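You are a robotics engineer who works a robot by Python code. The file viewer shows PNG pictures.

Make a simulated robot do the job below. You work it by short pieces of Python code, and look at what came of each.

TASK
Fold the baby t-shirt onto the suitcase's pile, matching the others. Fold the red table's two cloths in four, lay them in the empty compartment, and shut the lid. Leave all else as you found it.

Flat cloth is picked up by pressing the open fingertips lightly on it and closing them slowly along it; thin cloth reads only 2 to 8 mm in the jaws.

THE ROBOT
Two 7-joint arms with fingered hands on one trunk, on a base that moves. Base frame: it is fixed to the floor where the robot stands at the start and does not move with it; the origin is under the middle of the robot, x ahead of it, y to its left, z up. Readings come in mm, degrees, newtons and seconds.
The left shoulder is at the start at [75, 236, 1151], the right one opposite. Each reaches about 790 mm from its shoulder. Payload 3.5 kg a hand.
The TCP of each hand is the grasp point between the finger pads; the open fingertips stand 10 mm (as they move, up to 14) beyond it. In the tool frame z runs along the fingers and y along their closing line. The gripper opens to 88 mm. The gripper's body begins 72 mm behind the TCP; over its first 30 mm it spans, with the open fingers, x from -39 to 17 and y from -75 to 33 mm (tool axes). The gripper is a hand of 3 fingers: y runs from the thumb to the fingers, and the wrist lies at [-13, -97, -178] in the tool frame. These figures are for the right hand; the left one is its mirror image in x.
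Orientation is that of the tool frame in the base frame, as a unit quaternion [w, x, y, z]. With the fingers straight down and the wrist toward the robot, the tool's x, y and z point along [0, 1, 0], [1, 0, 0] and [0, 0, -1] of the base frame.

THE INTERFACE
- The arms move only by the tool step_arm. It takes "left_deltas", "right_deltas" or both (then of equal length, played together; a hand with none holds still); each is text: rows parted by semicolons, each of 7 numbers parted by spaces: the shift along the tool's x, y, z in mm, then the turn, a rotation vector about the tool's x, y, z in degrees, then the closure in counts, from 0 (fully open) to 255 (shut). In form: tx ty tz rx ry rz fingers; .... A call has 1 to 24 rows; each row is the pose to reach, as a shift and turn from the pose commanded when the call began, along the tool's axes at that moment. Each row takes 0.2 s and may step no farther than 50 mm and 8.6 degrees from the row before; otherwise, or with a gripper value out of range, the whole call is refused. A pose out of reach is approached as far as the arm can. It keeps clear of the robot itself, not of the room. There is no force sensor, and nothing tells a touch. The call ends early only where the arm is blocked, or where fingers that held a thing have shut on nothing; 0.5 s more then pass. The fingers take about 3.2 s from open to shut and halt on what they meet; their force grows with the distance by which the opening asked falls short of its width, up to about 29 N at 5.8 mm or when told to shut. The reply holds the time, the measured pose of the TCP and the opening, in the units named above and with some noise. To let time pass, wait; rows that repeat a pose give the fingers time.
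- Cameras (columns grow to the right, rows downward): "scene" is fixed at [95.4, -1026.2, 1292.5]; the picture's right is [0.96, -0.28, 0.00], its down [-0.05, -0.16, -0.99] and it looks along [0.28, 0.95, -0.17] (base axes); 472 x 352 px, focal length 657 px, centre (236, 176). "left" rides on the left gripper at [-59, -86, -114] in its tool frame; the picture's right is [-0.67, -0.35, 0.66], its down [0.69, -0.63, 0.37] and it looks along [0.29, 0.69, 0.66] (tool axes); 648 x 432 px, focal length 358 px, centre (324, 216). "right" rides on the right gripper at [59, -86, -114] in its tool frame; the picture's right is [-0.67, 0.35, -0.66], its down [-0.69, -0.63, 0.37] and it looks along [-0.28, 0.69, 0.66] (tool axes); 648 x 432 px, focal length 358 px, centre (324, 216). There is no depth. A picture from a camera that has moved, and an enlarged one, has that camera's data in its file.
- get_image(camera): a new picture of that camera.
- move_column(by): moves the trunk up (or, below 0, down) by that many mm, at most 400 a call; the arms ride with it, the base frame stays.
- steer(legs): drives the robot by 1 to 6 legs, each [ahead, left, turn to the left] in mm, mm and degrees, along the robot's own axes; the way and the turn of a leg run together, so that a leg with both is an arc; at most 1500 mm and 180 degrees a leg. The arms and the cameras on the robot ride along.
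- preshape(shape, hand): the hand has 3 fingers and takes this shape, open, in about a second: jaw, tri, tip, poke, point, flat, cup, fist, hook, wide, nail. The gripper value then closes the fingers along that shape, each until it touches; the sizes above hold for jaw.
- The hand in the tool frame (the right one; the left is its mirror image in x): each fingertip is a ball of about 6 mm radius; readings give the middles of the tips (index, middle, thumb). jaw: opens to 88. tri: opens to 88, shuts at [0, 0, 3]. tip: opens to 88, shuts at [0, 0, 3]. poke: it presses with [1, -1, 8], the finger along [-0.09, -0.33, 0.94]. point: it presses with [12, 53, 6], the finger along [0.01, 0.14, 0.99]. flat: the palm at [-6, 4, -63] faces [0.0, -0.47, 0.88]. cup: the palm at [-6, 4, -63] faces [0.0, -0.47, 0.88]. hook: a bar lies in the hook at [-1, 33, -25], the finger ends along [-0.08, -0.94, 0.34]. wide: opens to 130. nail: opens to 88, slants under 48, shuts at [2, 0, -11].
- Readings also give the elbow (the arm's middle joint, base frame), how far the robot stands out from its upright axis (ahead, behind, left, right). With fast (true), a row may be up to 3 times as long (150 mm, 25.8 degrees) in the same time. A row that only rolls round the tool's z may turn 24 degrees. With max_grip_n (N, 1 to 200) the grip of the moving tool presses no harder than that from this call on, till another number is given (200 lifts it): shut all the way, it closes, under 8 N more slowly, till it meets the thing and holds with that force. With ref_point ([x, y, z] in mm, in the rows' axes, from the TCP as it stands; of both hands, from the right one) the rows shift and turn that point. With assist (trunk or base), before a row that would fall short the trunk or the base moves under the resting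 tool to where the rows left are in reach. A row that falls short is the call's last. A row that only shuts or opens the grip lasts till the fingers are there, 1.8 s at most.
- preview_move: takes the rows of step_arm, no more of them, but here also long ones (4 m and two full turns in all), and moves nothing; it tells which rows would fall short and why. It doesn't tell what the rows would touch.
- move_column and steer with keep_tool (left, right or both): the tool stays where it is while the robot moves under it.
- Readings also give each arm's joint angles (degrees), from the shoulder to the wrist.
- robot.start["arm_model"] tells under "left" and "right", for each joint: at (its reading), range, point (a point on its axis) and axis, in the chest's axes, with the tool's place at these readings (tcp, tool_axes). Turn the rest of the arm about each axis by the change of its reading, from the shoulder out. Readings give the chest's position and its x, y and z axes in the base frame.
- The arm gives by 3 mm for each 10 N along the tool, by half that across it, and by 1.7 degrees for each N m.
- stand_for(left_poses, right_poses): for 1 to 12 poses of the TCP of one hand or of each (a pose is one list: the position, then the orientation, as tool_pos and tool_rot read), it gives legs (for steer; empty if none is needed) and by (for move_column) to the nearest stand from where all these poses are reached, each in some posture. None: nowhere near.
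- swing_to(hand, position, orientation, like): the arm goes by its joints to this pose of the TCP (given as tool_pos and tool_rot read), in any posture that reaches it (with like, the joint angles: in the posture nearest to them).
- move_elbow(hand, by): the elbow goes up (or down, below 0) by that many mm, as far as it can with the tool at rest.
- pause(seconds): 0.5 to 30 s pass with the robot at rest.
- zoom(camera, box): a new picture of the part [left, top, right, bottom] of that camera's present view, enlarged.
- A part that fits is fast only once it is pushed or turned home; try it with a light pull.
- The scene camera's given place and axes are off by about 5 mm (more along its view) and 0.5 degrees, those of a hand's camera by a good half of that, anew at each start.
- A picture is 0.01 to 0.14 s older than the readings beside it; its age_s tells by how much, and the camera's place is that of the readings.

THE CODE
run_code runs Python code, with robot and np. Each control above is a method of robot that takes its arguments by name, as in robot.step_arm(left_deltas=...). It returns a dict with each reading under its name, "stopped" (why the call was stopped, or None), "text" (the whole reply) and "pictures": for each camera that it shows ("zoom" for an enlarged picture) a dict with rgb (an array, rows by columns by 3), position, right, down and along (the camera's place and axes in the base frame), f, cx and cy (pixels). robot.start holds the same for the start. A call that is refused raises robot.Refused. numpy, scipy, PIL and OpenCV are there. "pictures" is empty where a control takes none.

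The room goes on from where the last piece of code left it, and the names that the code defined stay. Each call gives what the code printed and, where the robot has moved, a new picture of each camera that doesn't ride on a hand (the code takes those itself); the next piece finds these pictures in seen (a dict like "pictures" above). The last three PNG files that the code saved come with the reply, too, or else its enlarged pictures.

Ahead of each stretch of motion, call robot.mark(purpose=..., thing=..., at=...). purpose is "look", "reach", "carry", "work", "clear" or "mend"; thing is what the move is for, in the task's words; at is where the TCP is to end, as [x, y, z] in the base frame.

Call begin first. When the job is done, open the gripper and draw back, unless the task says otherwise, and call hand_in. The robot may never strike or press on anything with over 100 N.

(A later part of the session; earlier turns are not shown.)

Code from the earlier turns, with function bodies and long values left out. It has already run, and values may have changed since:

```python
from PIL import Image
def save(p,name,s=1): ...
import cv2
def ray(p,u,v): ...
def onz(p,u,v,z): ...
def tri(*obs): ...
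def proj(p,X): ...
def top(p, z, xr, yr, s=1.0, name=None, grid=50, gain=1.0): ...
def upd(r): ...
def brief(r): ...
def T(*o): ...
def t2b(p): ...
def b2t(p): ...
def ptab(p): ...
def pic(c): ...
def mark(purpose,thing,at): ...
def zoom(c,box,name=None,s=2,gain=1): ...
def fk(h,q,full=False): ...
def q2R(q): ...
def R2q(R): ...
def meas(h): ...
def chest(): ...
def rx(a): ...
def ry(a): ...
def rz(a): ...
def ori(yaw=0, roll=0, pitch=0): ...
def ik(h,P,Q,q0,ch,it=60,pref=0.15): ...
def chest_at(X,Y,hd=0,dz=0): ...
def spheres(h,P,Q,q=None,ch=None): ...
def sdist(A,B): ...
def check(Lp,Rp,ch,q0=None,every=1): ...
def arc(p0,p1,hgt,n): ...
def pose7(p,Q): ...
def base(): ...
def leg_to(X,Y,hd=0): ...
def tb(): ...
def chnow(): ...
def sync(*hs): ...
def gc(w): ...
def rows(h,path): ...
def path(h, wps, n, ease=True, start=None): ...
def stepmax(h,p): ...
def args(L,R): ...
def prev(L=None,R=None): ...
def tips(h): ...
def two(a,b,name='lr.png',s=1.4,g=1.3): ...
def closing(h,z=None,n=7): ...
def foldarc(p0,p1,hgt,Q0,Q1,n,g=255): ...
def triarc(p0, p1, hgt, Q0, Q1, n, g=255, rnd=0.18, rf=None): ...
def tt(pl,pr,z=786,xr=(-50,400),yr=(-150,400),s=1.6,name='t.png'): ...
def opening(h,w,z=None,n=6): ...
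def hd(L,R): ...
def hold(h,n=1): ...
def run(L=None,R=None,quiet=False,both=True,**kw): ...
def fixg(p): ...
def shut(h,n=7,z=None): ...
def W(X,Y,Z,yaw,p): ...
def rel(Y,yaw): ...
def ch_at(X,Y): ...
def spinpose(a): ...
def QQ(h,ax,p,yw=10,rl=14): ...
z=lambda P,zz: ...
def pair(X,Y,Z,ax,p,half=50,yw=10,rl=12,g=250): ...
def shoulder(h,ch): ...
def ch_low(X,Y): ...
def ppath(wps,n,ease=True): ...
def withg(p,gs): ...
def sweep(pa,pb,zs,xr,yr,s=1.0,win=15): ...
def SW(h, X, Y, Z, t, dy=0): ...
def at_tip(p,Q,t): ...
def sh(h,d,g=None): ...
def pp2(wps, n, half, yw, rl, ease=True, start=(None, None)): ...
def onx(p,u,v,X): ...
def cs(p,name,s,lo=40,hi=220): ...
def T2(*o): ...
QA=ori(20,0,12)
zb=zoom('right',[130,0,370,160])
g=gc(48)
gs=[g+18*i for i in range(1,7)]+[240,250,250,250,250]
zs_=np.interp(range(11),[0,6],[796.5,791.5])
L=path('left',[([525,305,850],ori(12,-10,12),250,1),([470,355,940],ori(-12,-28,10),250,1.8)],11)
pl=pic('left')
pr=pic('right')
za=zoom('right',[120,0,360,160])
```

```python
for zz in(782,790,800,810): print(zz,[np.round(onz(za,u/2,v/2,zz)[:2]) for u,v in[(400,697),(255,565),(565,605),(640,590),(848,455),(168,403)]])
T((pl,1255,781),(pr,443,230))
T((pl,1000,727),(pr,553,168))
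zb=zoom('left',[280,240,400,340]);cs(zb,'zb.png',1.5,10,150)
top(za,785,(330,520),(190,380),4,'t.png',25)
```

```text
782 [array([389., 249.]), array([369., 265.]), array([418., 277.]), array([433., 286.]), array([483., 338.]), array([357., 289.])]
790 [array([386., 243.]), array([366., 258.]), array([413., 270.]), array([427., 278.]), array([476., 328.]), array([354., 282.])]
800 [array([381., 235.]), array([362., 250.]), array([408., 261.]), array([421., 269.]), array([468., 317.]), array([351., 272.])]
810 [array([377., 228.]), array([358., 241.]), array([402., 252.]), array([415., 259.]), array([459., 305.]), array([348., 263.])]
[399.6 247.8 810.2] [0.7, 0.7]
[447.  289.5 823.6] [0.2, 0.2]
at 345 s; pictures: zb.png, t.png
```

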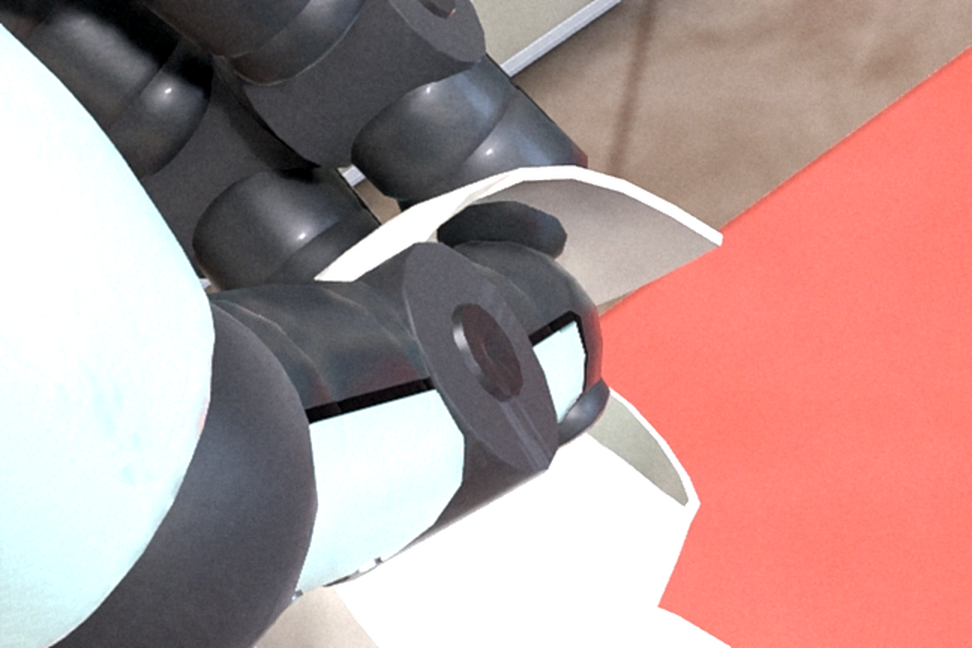

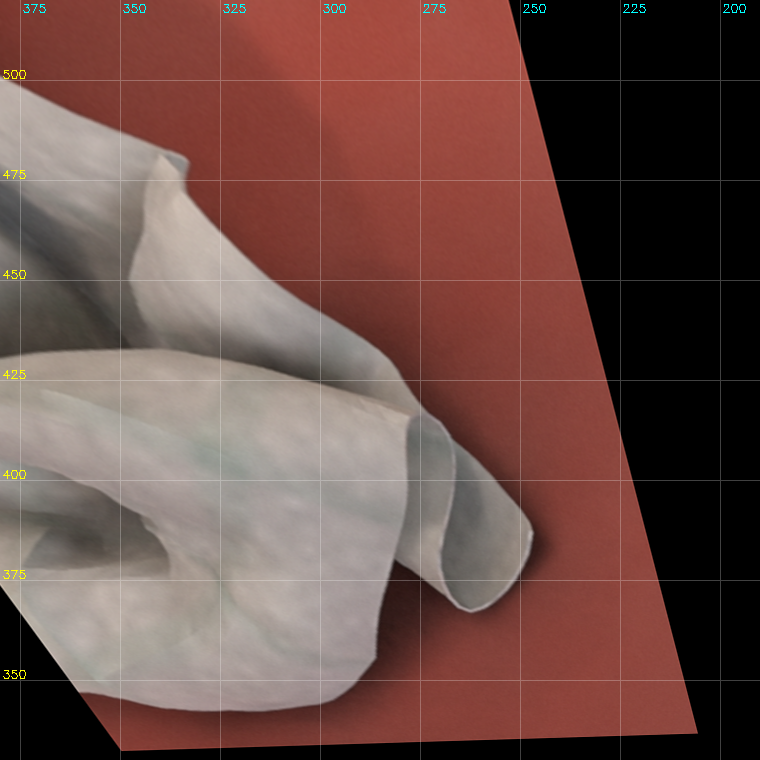

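```python
def vcam(h,P,Q):
    s=1 if h=='right' else -1
    p=pic.__globals__['PICS'][-1]
    ref=pr if h=='right' else pl
    P0,Q0=meas(h)
    d=dict(ref);d['position']=np.array(P)+Q@Q0.T@(ref['position']-P0)
    for k in('right','down','along'): d[k]=Q@Q0.T@ref[k]
    return d
PA=np.array([400,330,1205.]);QA2=ori(-20,-40,20)
for PRv,QRv in[([320,110,940],ori(55,0,35)),([330,110,930],ori(60,0,45)),([330,100,930],ori(50,0,30))]:
    v=vcam('right',PRv,QRv);print(np.round(v['position']),np.round(proj(v,np.array([[400,330,1205.],[400,330,1050],[400,330,930],[400,260,930],[400,400,930],[400,330,790]]))*2).tolist())
L=path('left',[([440,345,1070],ori(-16,-34,15),250,1),(PA,QA2,250,1)],15)
R=path('right',[([330,110,930],ori(58,0,40),gc(30),1)],15)
print(hd(L,R));prev(L,R);check(L,R,chnow(),every=7)
```

```text
[194.  32. 984.] [[944.0, -161.0], [679.0, 98.0], [497.0, 276.0], [551.0, 359.0], [455.0, 211.0], [306.0, 463.0]]
[208.  17. 949.] [[862.0, -47.0], [644.0, 166.0], [471.0, 334.0], [529.0, 402.0], [427.0, 283.0], [266.0, 535.0]]
[200.  37. 985.] [[993.0, -339.0], [683.0, -21.0], [488.0, 179.0], [544.0, 269.0], [443.0, 107.0], [296.0, 375.0]]
210
every row is in reach
left fingertips at the last pose, as now bent (base frame): [[1051.0, 134.0, 1208.0], [1060.0, 126.0, 1200.0], [1060.0, 140.0, 1204.0]]
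right fingertips at the last pose, as now bent (base frame): [[872.0, 238.0, 942.0], [863.0, 228.0, 942.0], [845.0, 257.0, 914.0]]
0 l e0 q[ 78  59 -37  68 111 -64  29] mg53 el[ 100  544 1009] | r e0 q[ 98  46 -68  82 103 -65  26] mg61 el[ 150 -215 1057] | d210
7 l e0 q[ 81  51  -8  69 110 -93  41] mg54 el[ 121  514 1010] | r e0 q[ 79  50 -48 100  85 -53  25] mg44 el[ 119 -264  982] | d233
14 l e0 q[  94   49   -1   63  117 -106   49] mg47 el[ 135  492 1069] | r e0 q[ 66  51 -41 109  73 -34  17] mg35 el[  86 -289  935] | d288
at 345 s; pictures: scene
```

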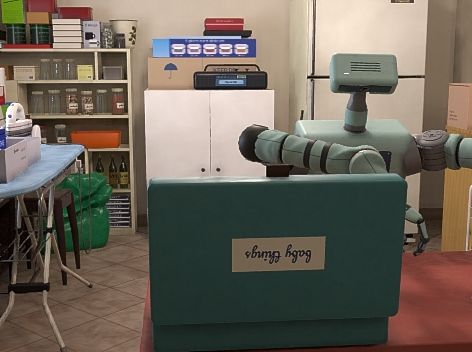

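```python
PA=np.array([405,245,1205.])
L=path('left',[([435,325,1075],ori(-16,-34,15),250,1),(PA,QA2,250,1.1)],15)
R=path('right',[([330,30,940],ori(58,0,40),gc(30),1)],15)
print(hd(L,R));prev(L,R)
mark('work','grey cloth',[275,245,1205])
run(L,R)
r=upd(robot.steer(legs=[leg_to(-385,135)]));sync();print(r['stopped'],base(),meas('left')[0],meas('right')[0])
pl=pic('left');pr=pic('right')
save(pl,'l.png',2);save(pr,'r.png',2)
zs=zoom('scene',[340,90,472,290]);save(zs,'zs.png',2)
```

```text
213
every row is in reach
left fingertips at the last pose, as now bent (base frame): [[966.0, 145.0, 1208.0], [975.0, 138.0, 1200.0], [976.0, 151.0, 1204.0]]
right fingertips at the last pose, as now bent (base frame): [[794.0, 253.0, 952.0], [784.0, 243.0, 952.0], [766.0, 272.0, 924.0]]
stopped: None t 349.5 base [-253.8  122.8   -0.3] chest [-197.4  119.6 1046.5] [-132.0, 322.0]
  left [ 404.2  246.6 1204.9] yaw,roll,pitch [-20.  -40.2  20.1] gap 6.5 elb [  94.9  522.4 1148. ] j [111  65 -55  70 136 -64  37]
  right [328.8  30.7 940.6] yaw,roll,pitch [58.1 -0.1 39.9] gap 30.0 elb [  47.5 -352.4 1040. ] j [ 78  74 -62 112 109 -11 -17]
   err left [-0.8  1.6 -0.1]   err right [-1.2  0.7  0.6]
None (np.float64(-383.3740077456315), np.float64(129.33916725049872), np.float64(-0.09999999999999432)) [ 272.3  261.  1204.4] [198.1  45.1 940.1]
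at 354 s; pictures: scene, l.png, r.png, zs.png
```

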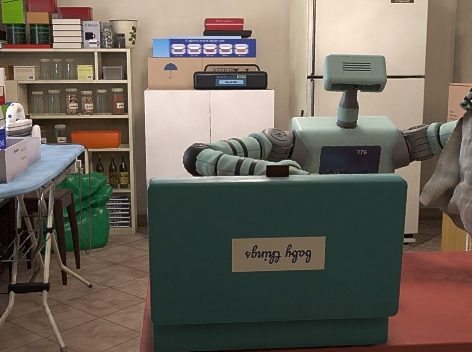

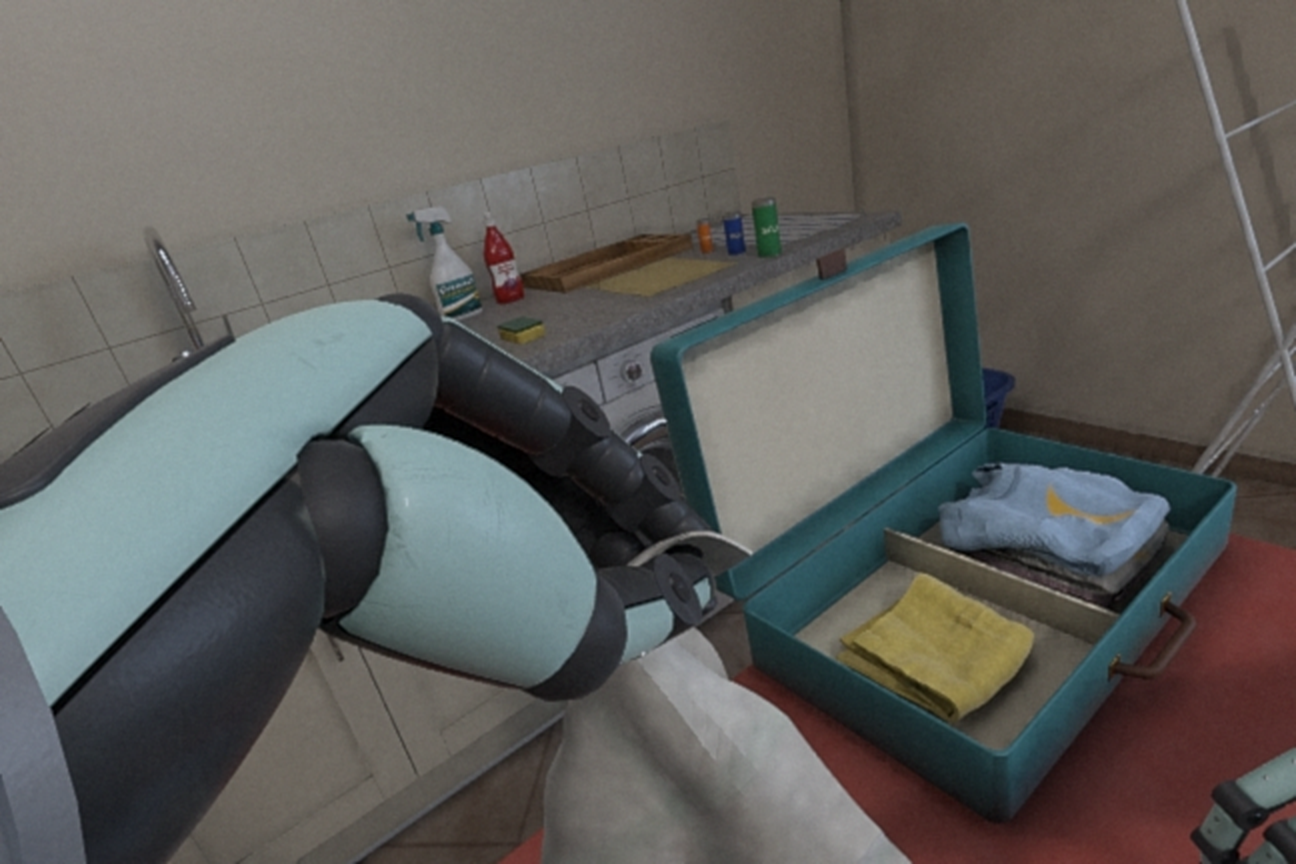

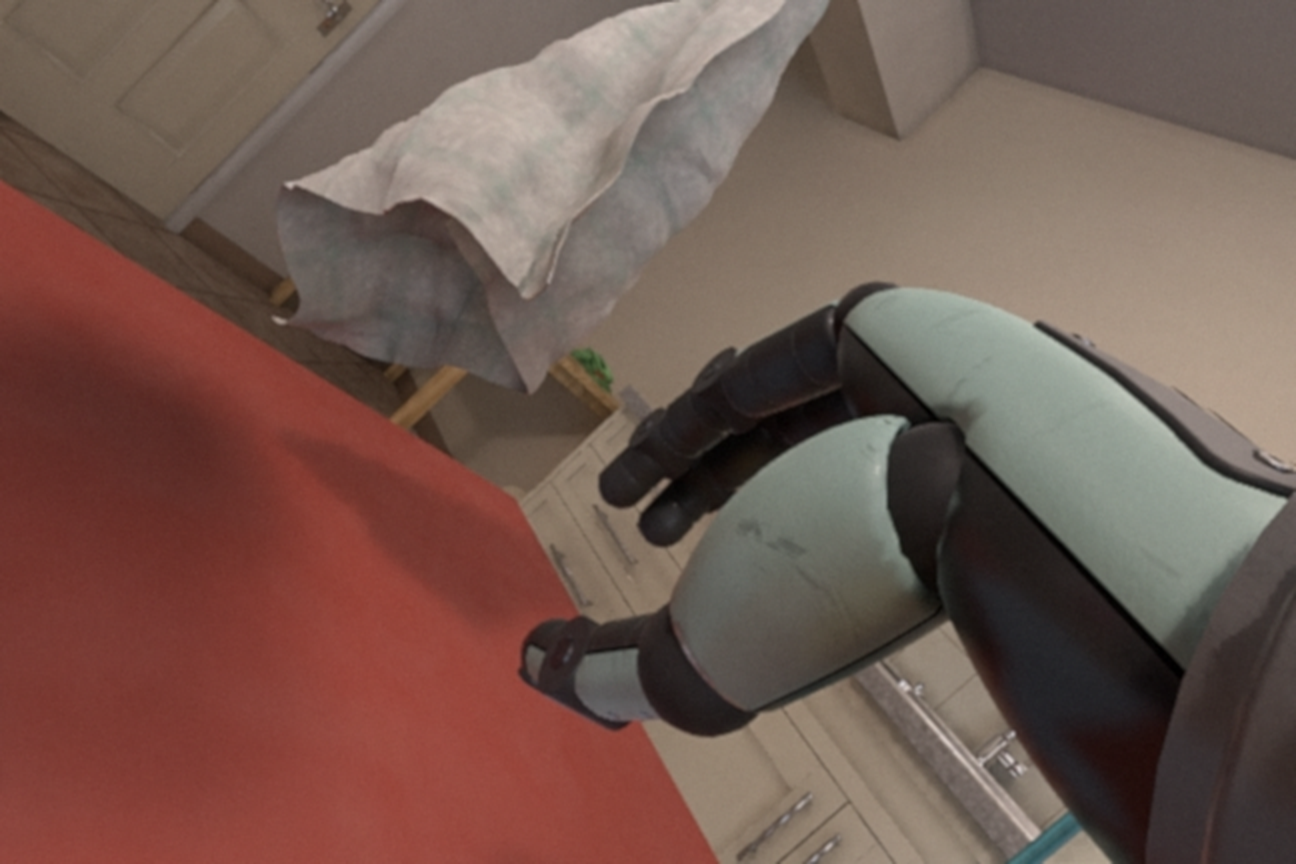

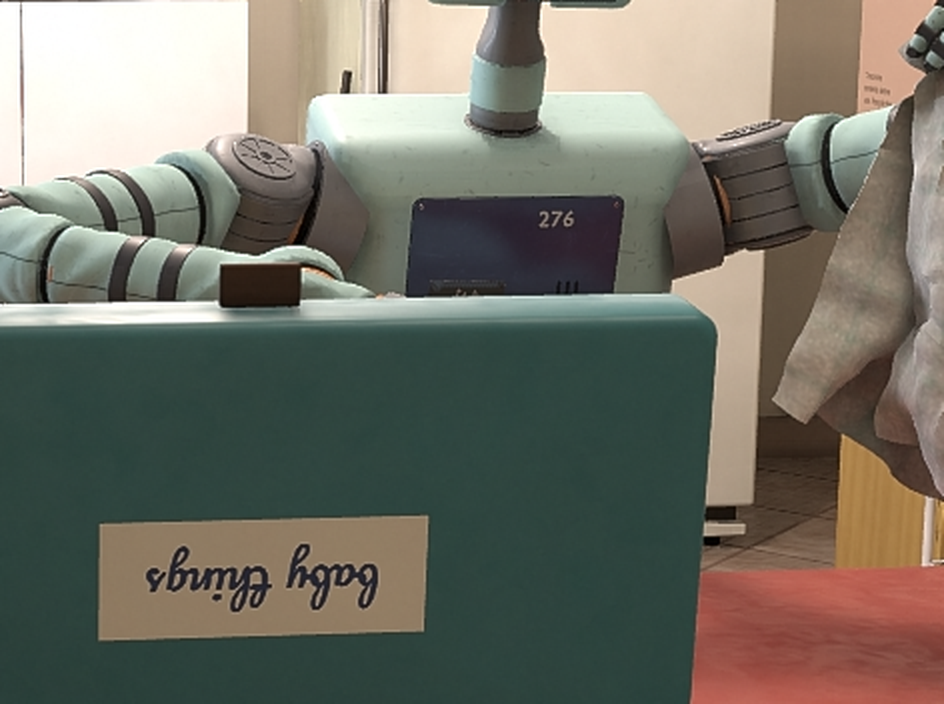

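```python
za=zoom('right',[125,20,395,200]);cs(za,'za.png',2,20,200)
zs=zoom('scene',[400,140,472,240]);cs(zs,'zs.png',2,20,230)
zb=zoom('right',[225,85,315,165]);cs(zb,'zb.png',1.5,20,200)
zh=zoom('scene',[436,80,472,120])
print(proj(zs,meas('left')[0][None]))
```

```text
[[ 429.1 -129.7]]
at 357 s; pictures: za.png, zs.png, zb.png
```

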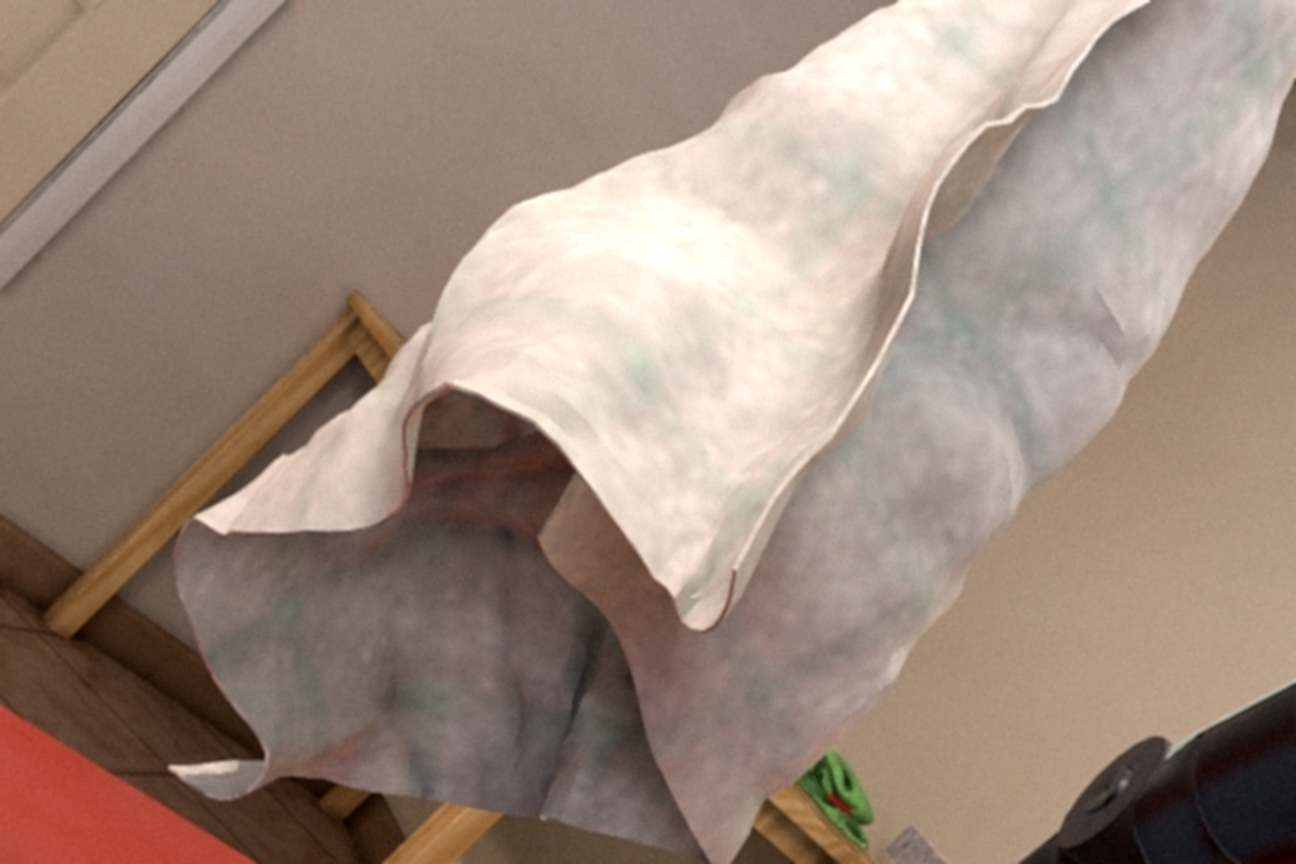

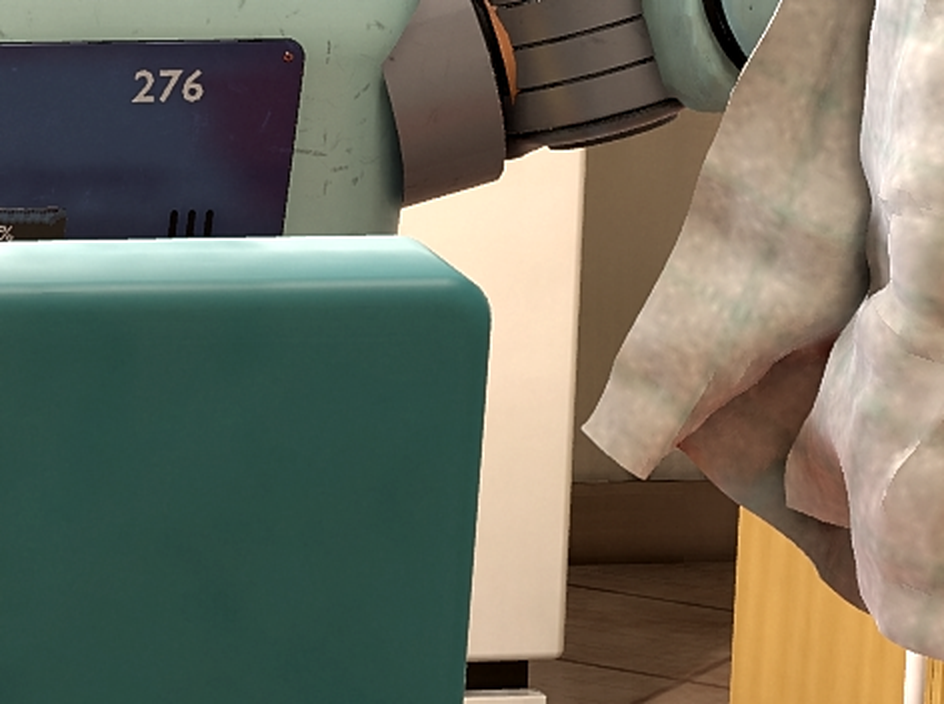

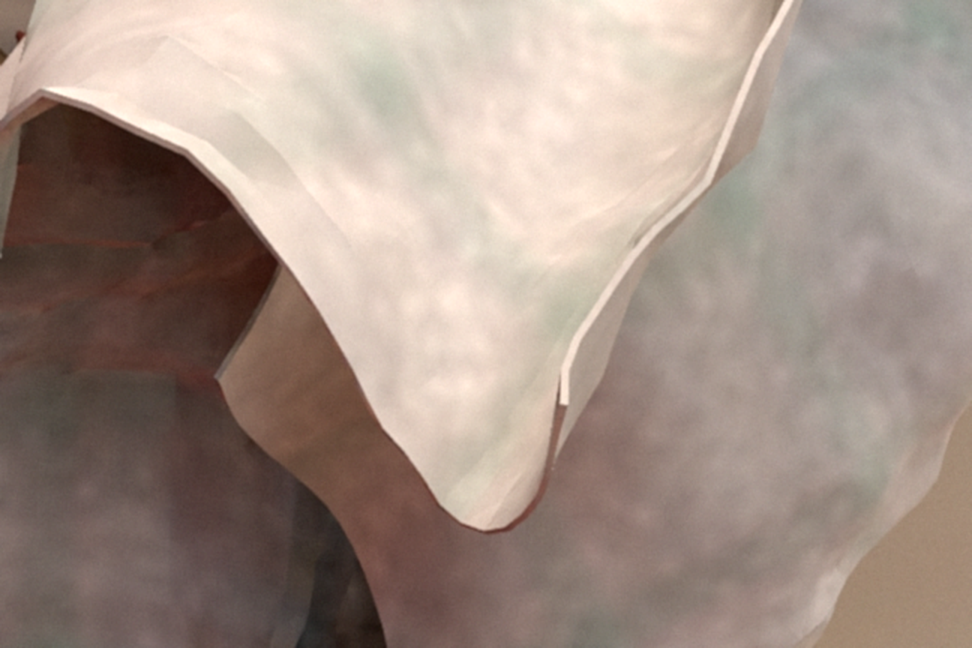

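```python
zh=zoom('scene',[432,82,472,118]);im=cv2.resize(zh['rgb'],None,fx=2,fy=2,interpolation=cv2.INTER_CUBIC)
tp=tips('left');uv=proj(zh,tp)*2;print(tp,uv)
for u,v in uv: cv2.circle(im,(int(u),int(v)),5,(255,0,0),1)
Image.fromarray(im).save('zh.png')
zs=zoom('scene',[400,140,472,240]);cs(zs,'zs.png',2,20,230)
zb=zoom('right',[225,85,315,165]);cs(zb,'zb.png',1.5,20,200)
```

```text
[[ 276.3  253.7 1206.9]
 [ 282.9  263.5 1199.7]
 [ 268.7  260.9 1203.7]] [[661.2 394.9]
 [763.2 459.3]
 [690.7 418.3]]
at 357 s; pictures: zh.png, zs.png, zb.png
```

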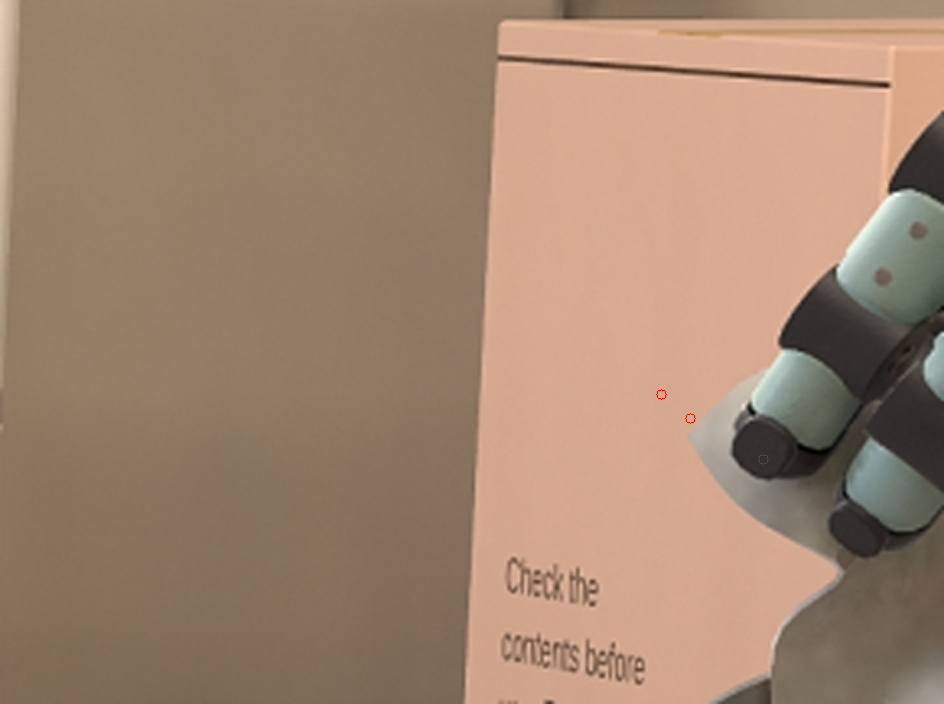

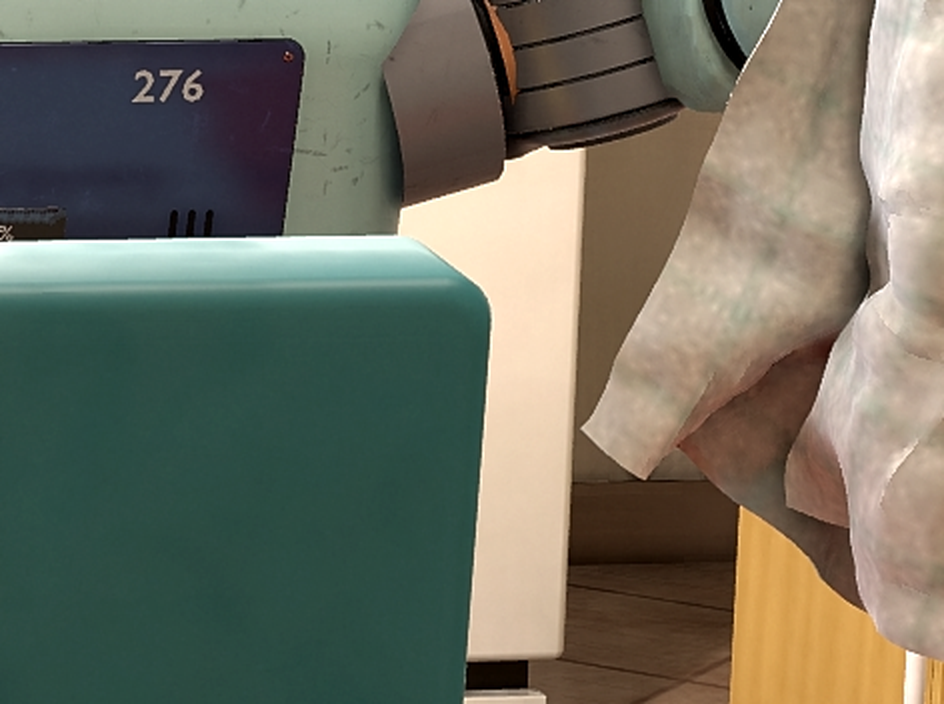

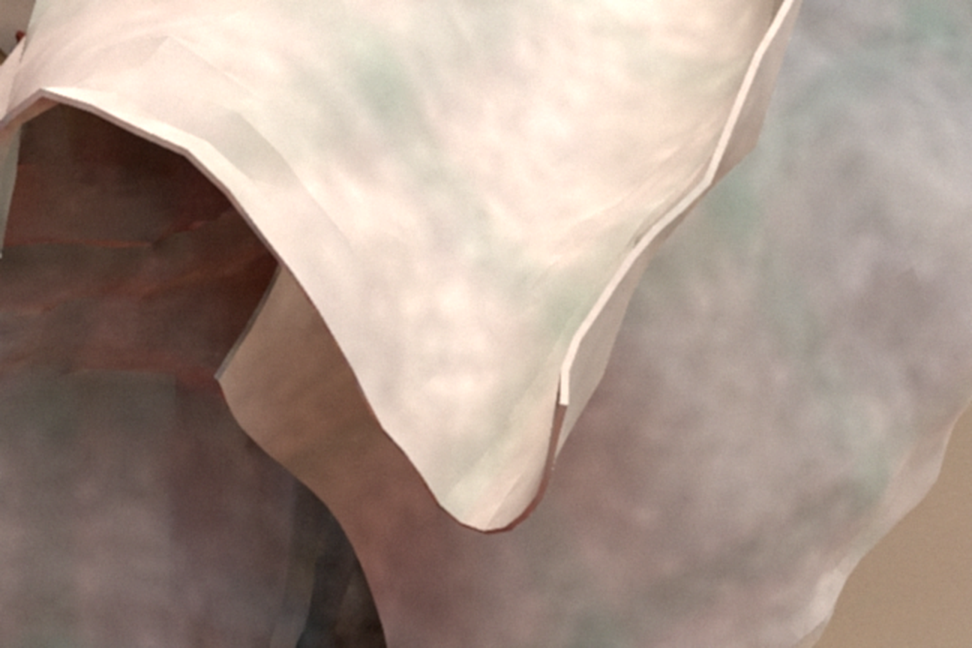

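```python
print(zh['f'],zs['f'])
du,dv=119*zs['f']/zh['f'],51*zs['f']/zh['f']
B=T2((zb,566,402,1.5),(zs,583-du,428-dv,2))
B1=T2((zb,490,531,1.5),(zs,645-du,478-dv,2))
B2=T2((zb,636,245,1.5),(zs,612-du,370-dv,2))
B3=T2((zb,710,178,1.5),(zs,640-du,318-dv,2))
B4=T2((zb,45,92,1.5),(zs,680-du,445-dv,2))
print('len',np.linalg.norm(B-meas('left')[0]),'cam',zb['position'],'dir',(B-zb['position'])/np.linalg.norm(B-zb['position']))
n=np.cross(B1-B,B2-B);print(n/np.linalg.norm(n),(B1-B)/np.linalg.norm(B1-B),(B2-B)/np.linalg.norm(B2-B))
```

```text
6422.4 2312.1
[227.7 182.1 974.6] [0.5, 0.5]
[243.6 198.5 960.4] [0.4, 0.4]
[226.8 191.8 991.8] [3.0, 3.0]
[ 231.4  199.4 1006.1] [7.3, 7.3]
[195.4 229.8 960. ] [1.5, 1.5]
len 246.96676830868526 cam [ 74.1 -42.9 972.7] dir [0.6 0.8 0. ]
[ 0.8 -0.5  0.3] [ 0.6  0.6 -0.5] [-0.   0.5  0.9]
at 357 s; pictures: none, as the robot has not moved
```

```python
un=lambda v:np.array(v,float)/np.linalg.norm(v)
n=un(0.93*zb['right']+0.36*zb['down']);d=un(B-zb['position']);n=un(n-d*(n@d));print(n)
zt=un(B1-B);zt=un(zt-n*(zt@n));xt=np.cross(n,zt);QB=np.column_stack([xt,n,zt]);print(np.round(QB,2))
PB=B+15*xt+12*zt
g=gc(22)
R=path('right',[(PB-42*zt+5*n,QB,g,1)],14)
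print(stepmax('right',R),hd(hold('left',14),R));prev(hold('left',14),R);check(None,R,chnow(),every=6)
```

```text
[ 0.7 -0.5  0.4]
[[ 0.   0.7  0.7]
 [ 0.7 -0.5  0.6]
 [ 0.8  0.4 -0.5]]
(np.float64(13.326234577365232), np.float64(7.061770051793074)) 189
every row is in reach
left fingertips at the last pose, as now bent (base frame): [[1006.0, 272.0, 1208.0], [1014.0, 264.0, 1200.0], [1016.0, 279.0, 1204.0]]
right fingertips at the last pose, as now bent (base frame): [[930.0, 335.0, 1015.0], [921.0, 337.0, 1004.0], [954.0, 363.0, 992.0]]
0 r e0 q[ 94  76 -84 113  96   3  -2] mg31 el[ -72 -331 1084] | 
6 r e0 q[ 116   64 -107  123  149   56  -47] mg15 el[ -27 -263 1140] | 
12 r e0 q[ 77  30 -50 117 141 103 -99] mg23 el[   5 -163  927] | 
13 r e0 q[  72   23  -44  115  135  106 -106] mg29 el[  -5 -136  897] |
at 357 s; pictures: scene
```

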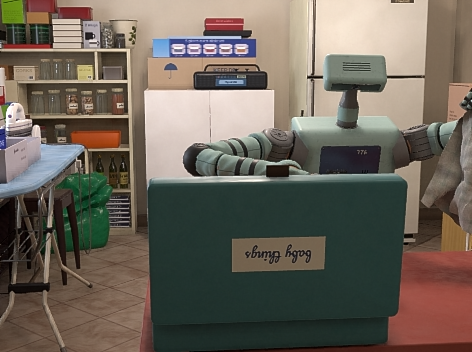

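```python
for Qm,Pm in[(ori(20,0,35),[200,85,975]),(ori(30,15,35),[205,90,975]),(ori(10,0,45),[200,90,980])]:
    R=path('right',[(Pm,Qm,g),(PB-42*zt+5*n,QB,g)],18)
    print(stepmax('right',R));check(None,R,chnow(),every=3)
print(yrp if 'yrp' in globals() else '')
```

```text
(np.float64(10.745400330092323), np.float64(6.759667050181505))
0 r e0 q[ 84  75 -69 113  78  -7  16] mg31 el[ -76 -337 1055] | 
3 r e0 q[ 68  65 -44 120  52 -40  53] mg24 el[ -68 -324  985] | 
6 r e0 q[ 71  52 -41 125  47 -79  79] mg19 el[ -31 -271  958] | 
9 r e0 q[ 68  37 -36 124  40 -95  95] mg20 el[ -19 -213  910] | 
12 r e0 q[ 61  17 -28 121  23 -98  98] mg23 el[ -40 -129  845] | 
15 r e0 q[ 58   5 -26 117   9 -95 104] mg27 el[-61 -72 823] | 
17 r e0 q[ 58   1 -27 115   4 -94 109] mg24 el[-67 -54 821] | 
(np.float64(11.085240608459886), np.float64(5.726644359883682))
0 r e0 q[ 83  75 -68 112  92  -8   3] mg32 el[ -74 -336 1052] | 
3 r e0 q[ 74  67 -50 115  61 -30  48] mg29 el[ -61 -321 1008] | 
6 r e0 q[ 72  56 -42 118  51 -53  75] mg26 el[ -38 -287  971] | 
9 r e0 q[ 65  38 -33 120  38 -73  92] mg24 el[ -29 -224  901] | 
12 r e0 q[ 60  17 -26 119  23 -87  97] mg25 el[ -44 -130  840] | 
15 r e0 q[ 58   5 -26 116   9 -92 105] mg28 el[-62 -72 823] | 
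17 r e0 q[ 58   1 -27 115   4 -94 109] mg24 el[-67 -54 821] | 
(np.float64(11.161868463601287), np.float64(7.152546796439636))
0 r e0 q[103  77 -94 114 105   7 -13] mg30 el[ -72 -326 1108] | 
3 r e0 q[ 125   72 -119  122  144   34  -53] mg20 el[ -63 -292 1170] | 
6 r e0 q[ 121   65 -107  128  163   69  -83] mg1 el[ -35 -263 1160] | 
9 r e0 q[  92   51  -69  126  154  102 -116] mg10 el[   4 -237 1035] | 
12 r e0 q[  75   35  -48  122  143  106 -120] mg21 el[   0 -190  933] | 
15 r e0 q[  69   22  -40  117  135  104 -117] mg27 el[ -15 -136  880] | 
17 r e0 q[  67   16  -38  115  132  102 -113] mg29 el[ -23 -112  865] |
at 357 s; pictures: none, as the robot has not moved
```

```python
QB2=rz(25)@QB;print(np.round(QB2,2))
R=path('right',[([205,85,975],ori(30,15,33),g),(PB-42*zt+5*n,QB2,g)],16)
print(stepmax('right',R));check(None,R,chnow(),every=3);prev(hold('left',16),R)
```

```text
[[-0.3  0.9  0.4]
 [ 0.6 -0.1  0.8]
 [ 0.8  0.4 -0.5]]
(np.float64(11.648379236321597), np.float64(5.305048230143815))
0 r e0 q[ 80  74 -64 112  94 -10   1] mg32 el[ -75 -337 1043] | 
3 r e0 q[ 75  68 -52 115  64 -28  45] mg29 el[ -64 -325 1017] | 
6 r e0 q[ 75  60 -45 117  57 -49  71] mg27 el[ -41 -297  992] | 
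9 r e0 q[ 69  47 -36 117  48 -58  86] mg27 el[ -30 -258  938] | 
12 r e0 q[ 63  31 -28 116  40 -68  93] mg28 el[ -32 -196  877] | 
15 r e0 q[ 59  19 -23 115  33 -72  94] mg29 el[ -45 -142  841] | 
every row is in reach
left fingertips at the last pose, as now bent (base frame): [[1006.0, 272.0, 1208.0], [1014.0, 264.0, 1200.0], [1016.0, 279.0, 1204.0]]
right fingertips at the last pose, as now bent (base frame): [[938.0, 333.0, 1015.0], [929.0, 331.0, 1004.0], [948.0, 368.0, 992.0]]
at 357 s; pictures: scene
```

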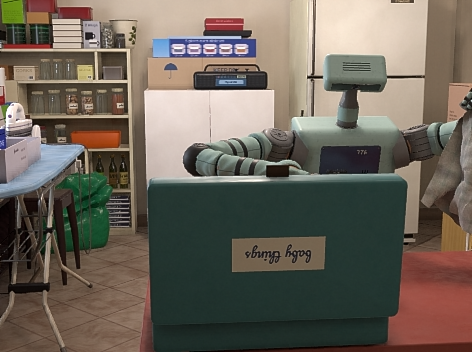

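```python
mark('reach','grey cloth',PB)
run(None,R)
pr=pic('right');save(pr,'r.png',2)
zs=zoom('scene',[400,160,460,220]);cs(zs,'zs.png',2,20,230)
print(tips('right'))
```

```text
stopped: None t 361.0 base [-383.3  129.4   -0.1] chest [-329.3  132.1 1046.8] [-132.0, 323.0]
  left [ 271.8  261.6 1204.8] yaw,roll,pitch [-19.8 -40.2  20.1] gap 6.5 elb [ -38.9  535.3 1149. ] j [111  65 -55  70 136 -64  37]
  right [ 210.7  173.3 1002.8] yaw,roll,pitch [-9.6 57.5 25.9] gap 22.4 elb [ -25.  -198.3  901. ] j [ 67  34 -36 116  31 -66 113]
   err left [-0.4  0.6  0.4]   err right [-0.5  0.6  0.1]
[[ 225.2  176.  1011.8]
 [ 229.8  167.9 1002.2]
 [ 195.7  178.1  994. ]]
at 361 s; pictures: scene, r.png, zs.png
```

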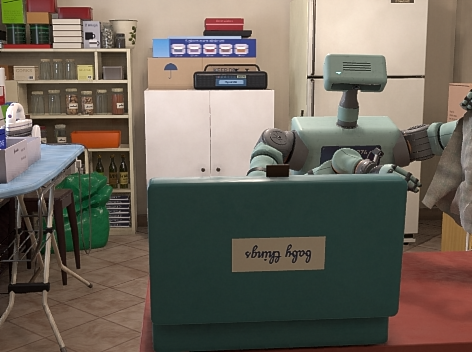

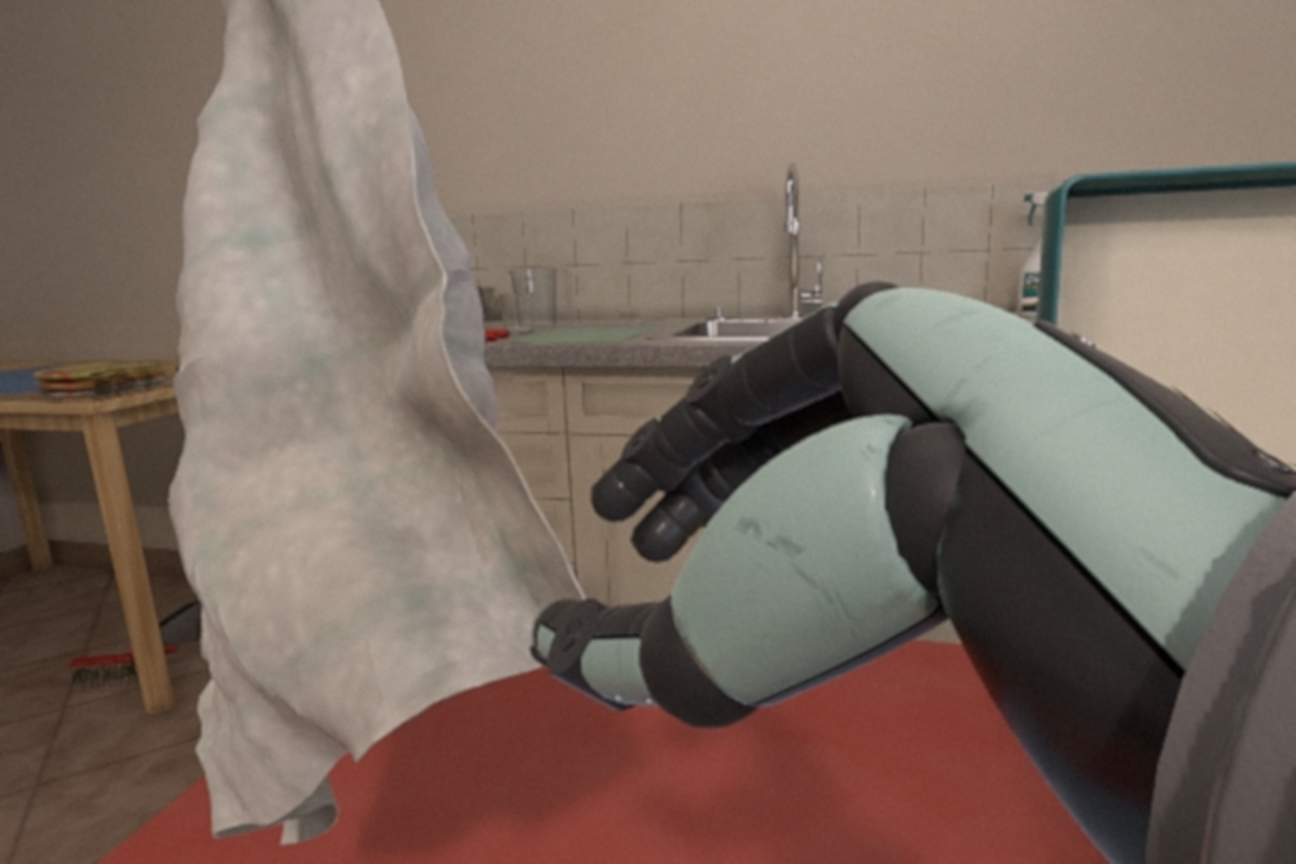

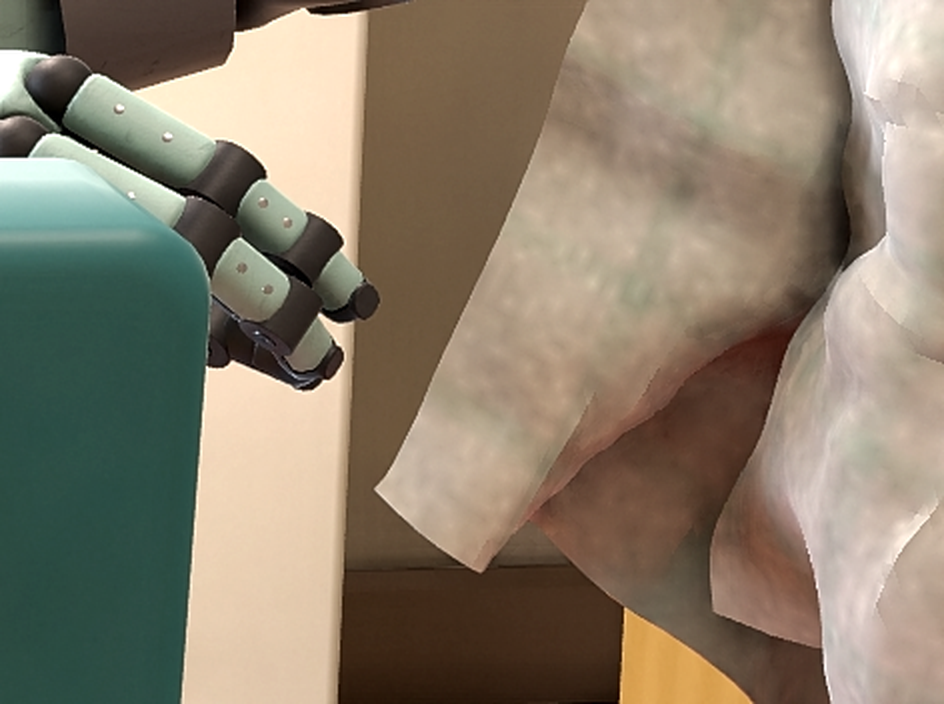

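```python
print(proj(pr,np.array([B,B1,B2,B4]))*2)
PB=B+13*xt+12*zt
R=path('right',[(PB+5*n,QB2,g,1)],6)
run(None,R,quiet=True)
pr=pic('right');save(pr,'r0.png',1)
R=[(PB+5*n*(1-k/4),QB2,g_) for k,g_ in zip([1,2,3,4,4,4,4],[205,220,235,250,250,250,250])]
mark('work','grey cloth',PB)
run(None,R,max_grip_n=8)
pr=pic('right');save(pr,'r.png',2)
zs=zoom('scene',[410,170,470,230]);cs(zs,'zs.png',1.5,20,230)
print(tips('right'))
```

```text
[[610.2 638.5]
 [573.6 650.6]
 [567.6 572.7]
 [369.5 749.4]]
stopped: None t 365.3 base [-383.3  129.4   -0.1] chest [-329.3  132.3 1046.8] [-132.0, 323.0]
  left [ 271.8  261.8 1204.8] yaw,roll,pitch [-19.8 -40.2  20.1] gap 6.5 elb [ -38.9  535.3 1149. ] j [111  65 -55  70 136 -64  37]
  right [235.5 197.4 979.3] yaw,roll,pitch [-9.6 57.4 26. ] gap 0.8 elb [ -22.4 -174.4  893. ] j [ 67  29 -38 107  25 -60 111]
   err left [-0.5  0.8  0.4]   err right [-0.3  0.   0.7]
[[238.5 202.2 983.2]
 [241.  192.8 973.1]
 [230.6 199.8 976.1]]
at 366 s; pictures: scene, r0.png, r.png, zs.png
```

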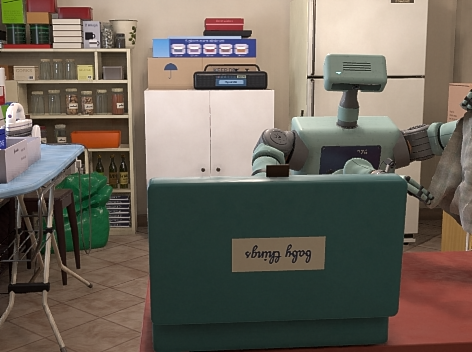

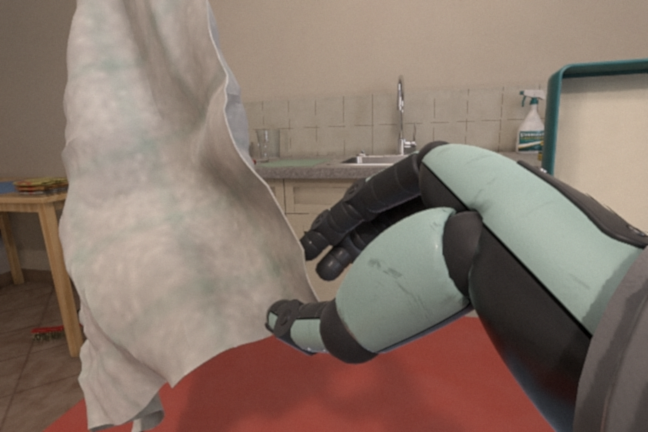

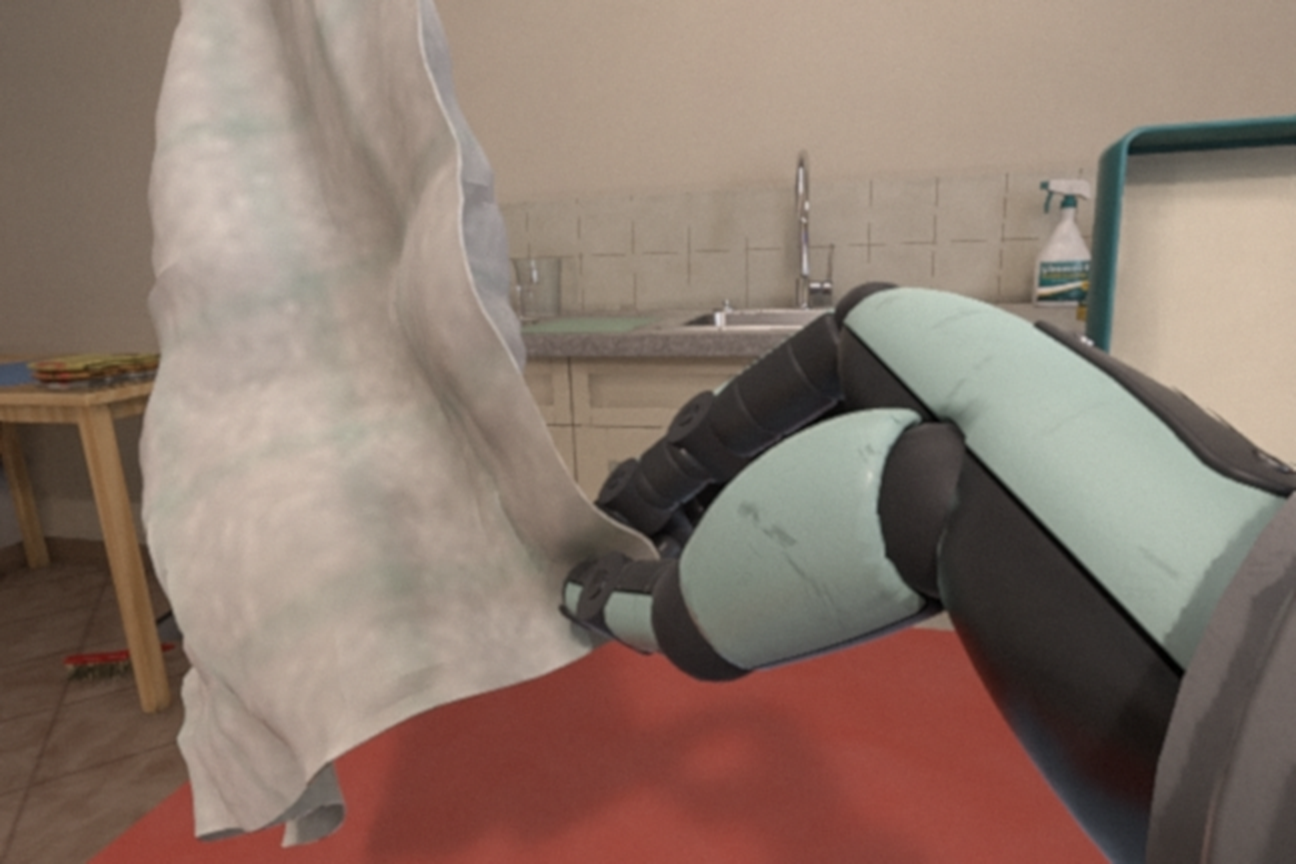

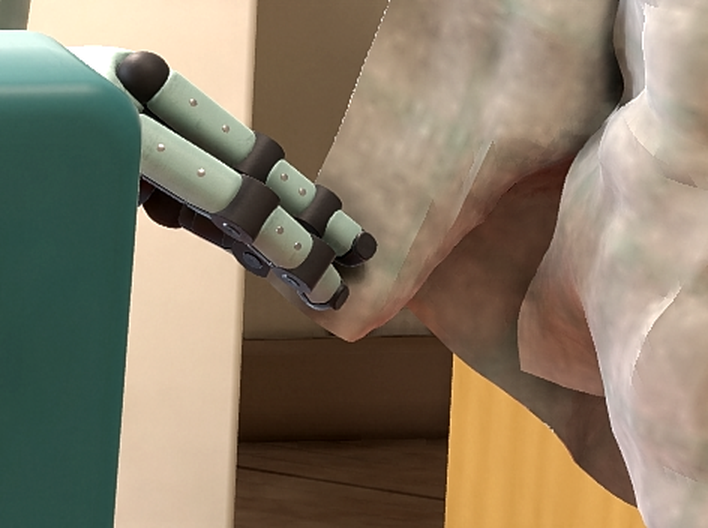

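```python
QL0=ori(-8,-30,15);QR0=ori(5,18,15)
L=path('left',[([268,318,1175],ori(-14,-36,18),250,1),([265,352,1110],QL0,250,1)],14)
R=path('right',[([250,150,1030],ori(-2,38,20),250,1),([265,114,1110],QR0,250,1)],14)
print([round(np.linalg.norm(a[0]-b[0])) for a,b in zip(L,R)],hd(L,R),stepmax('right',R));prev(L,R)
```

```text
[236, 234, 232, 229, 226, 224, 223, 222, 222, 223, 226, 230, 234, 238] 186 (np.float64(15.164989655895726), np.float64(3.6819289161510524))
every row is in reach
left fingertips at the last pose, as now bent (base frame): [[1097.0, 260.0, 1112.0], [1109.0, 254.0, 1106.0], [1105.0, 269.0, 1110.0]]
right fingertips at the last pose, as now bent (base frame): [[877.0, 305.0, 1109.0], [863.0, 305.0, 1106.0], [873.0, 316.0, 1105.0]]
at 366 s; pictures: scene
```

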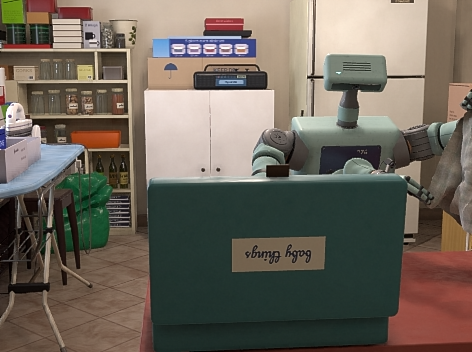

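```python
mark('work','grey cloth',[265,114,1110])
run(L,R)
pl=pic('left');pr=pic('right')
save(pl,'l.png',2);save(pr,'r.png',2)
zs=zoom('scene',[340,110,472,280]);save(zs,'zs.png',2)
```

```text
stopped: None t 369.7 base [-383.3  129.4   -0.1] chest [-329.2  132.6 1046.7] [-132.0, 323.0]
  left [ 264.9  353.3 1109.9] yaw,roll,pitch [ -8.1 -30.2  15.3] gap 6.1 elb [ -95.   598.9 1131. ] j [102  81 -60  88 120 -58  48]
  right [ 264.6  114.7 1110.1] yaw,roll,pitch [ 5.1 18.  15.1] gap 0.0 elb [  18.5 -180.8 1094. ] j [104  42 -42  87  86 -97  90]
   err left [-0.1  1.3 -0.1]   err right [-0.4  0.7  0.1]
at 372 s; pictures: scene, l.png, r.png, zs.png
```

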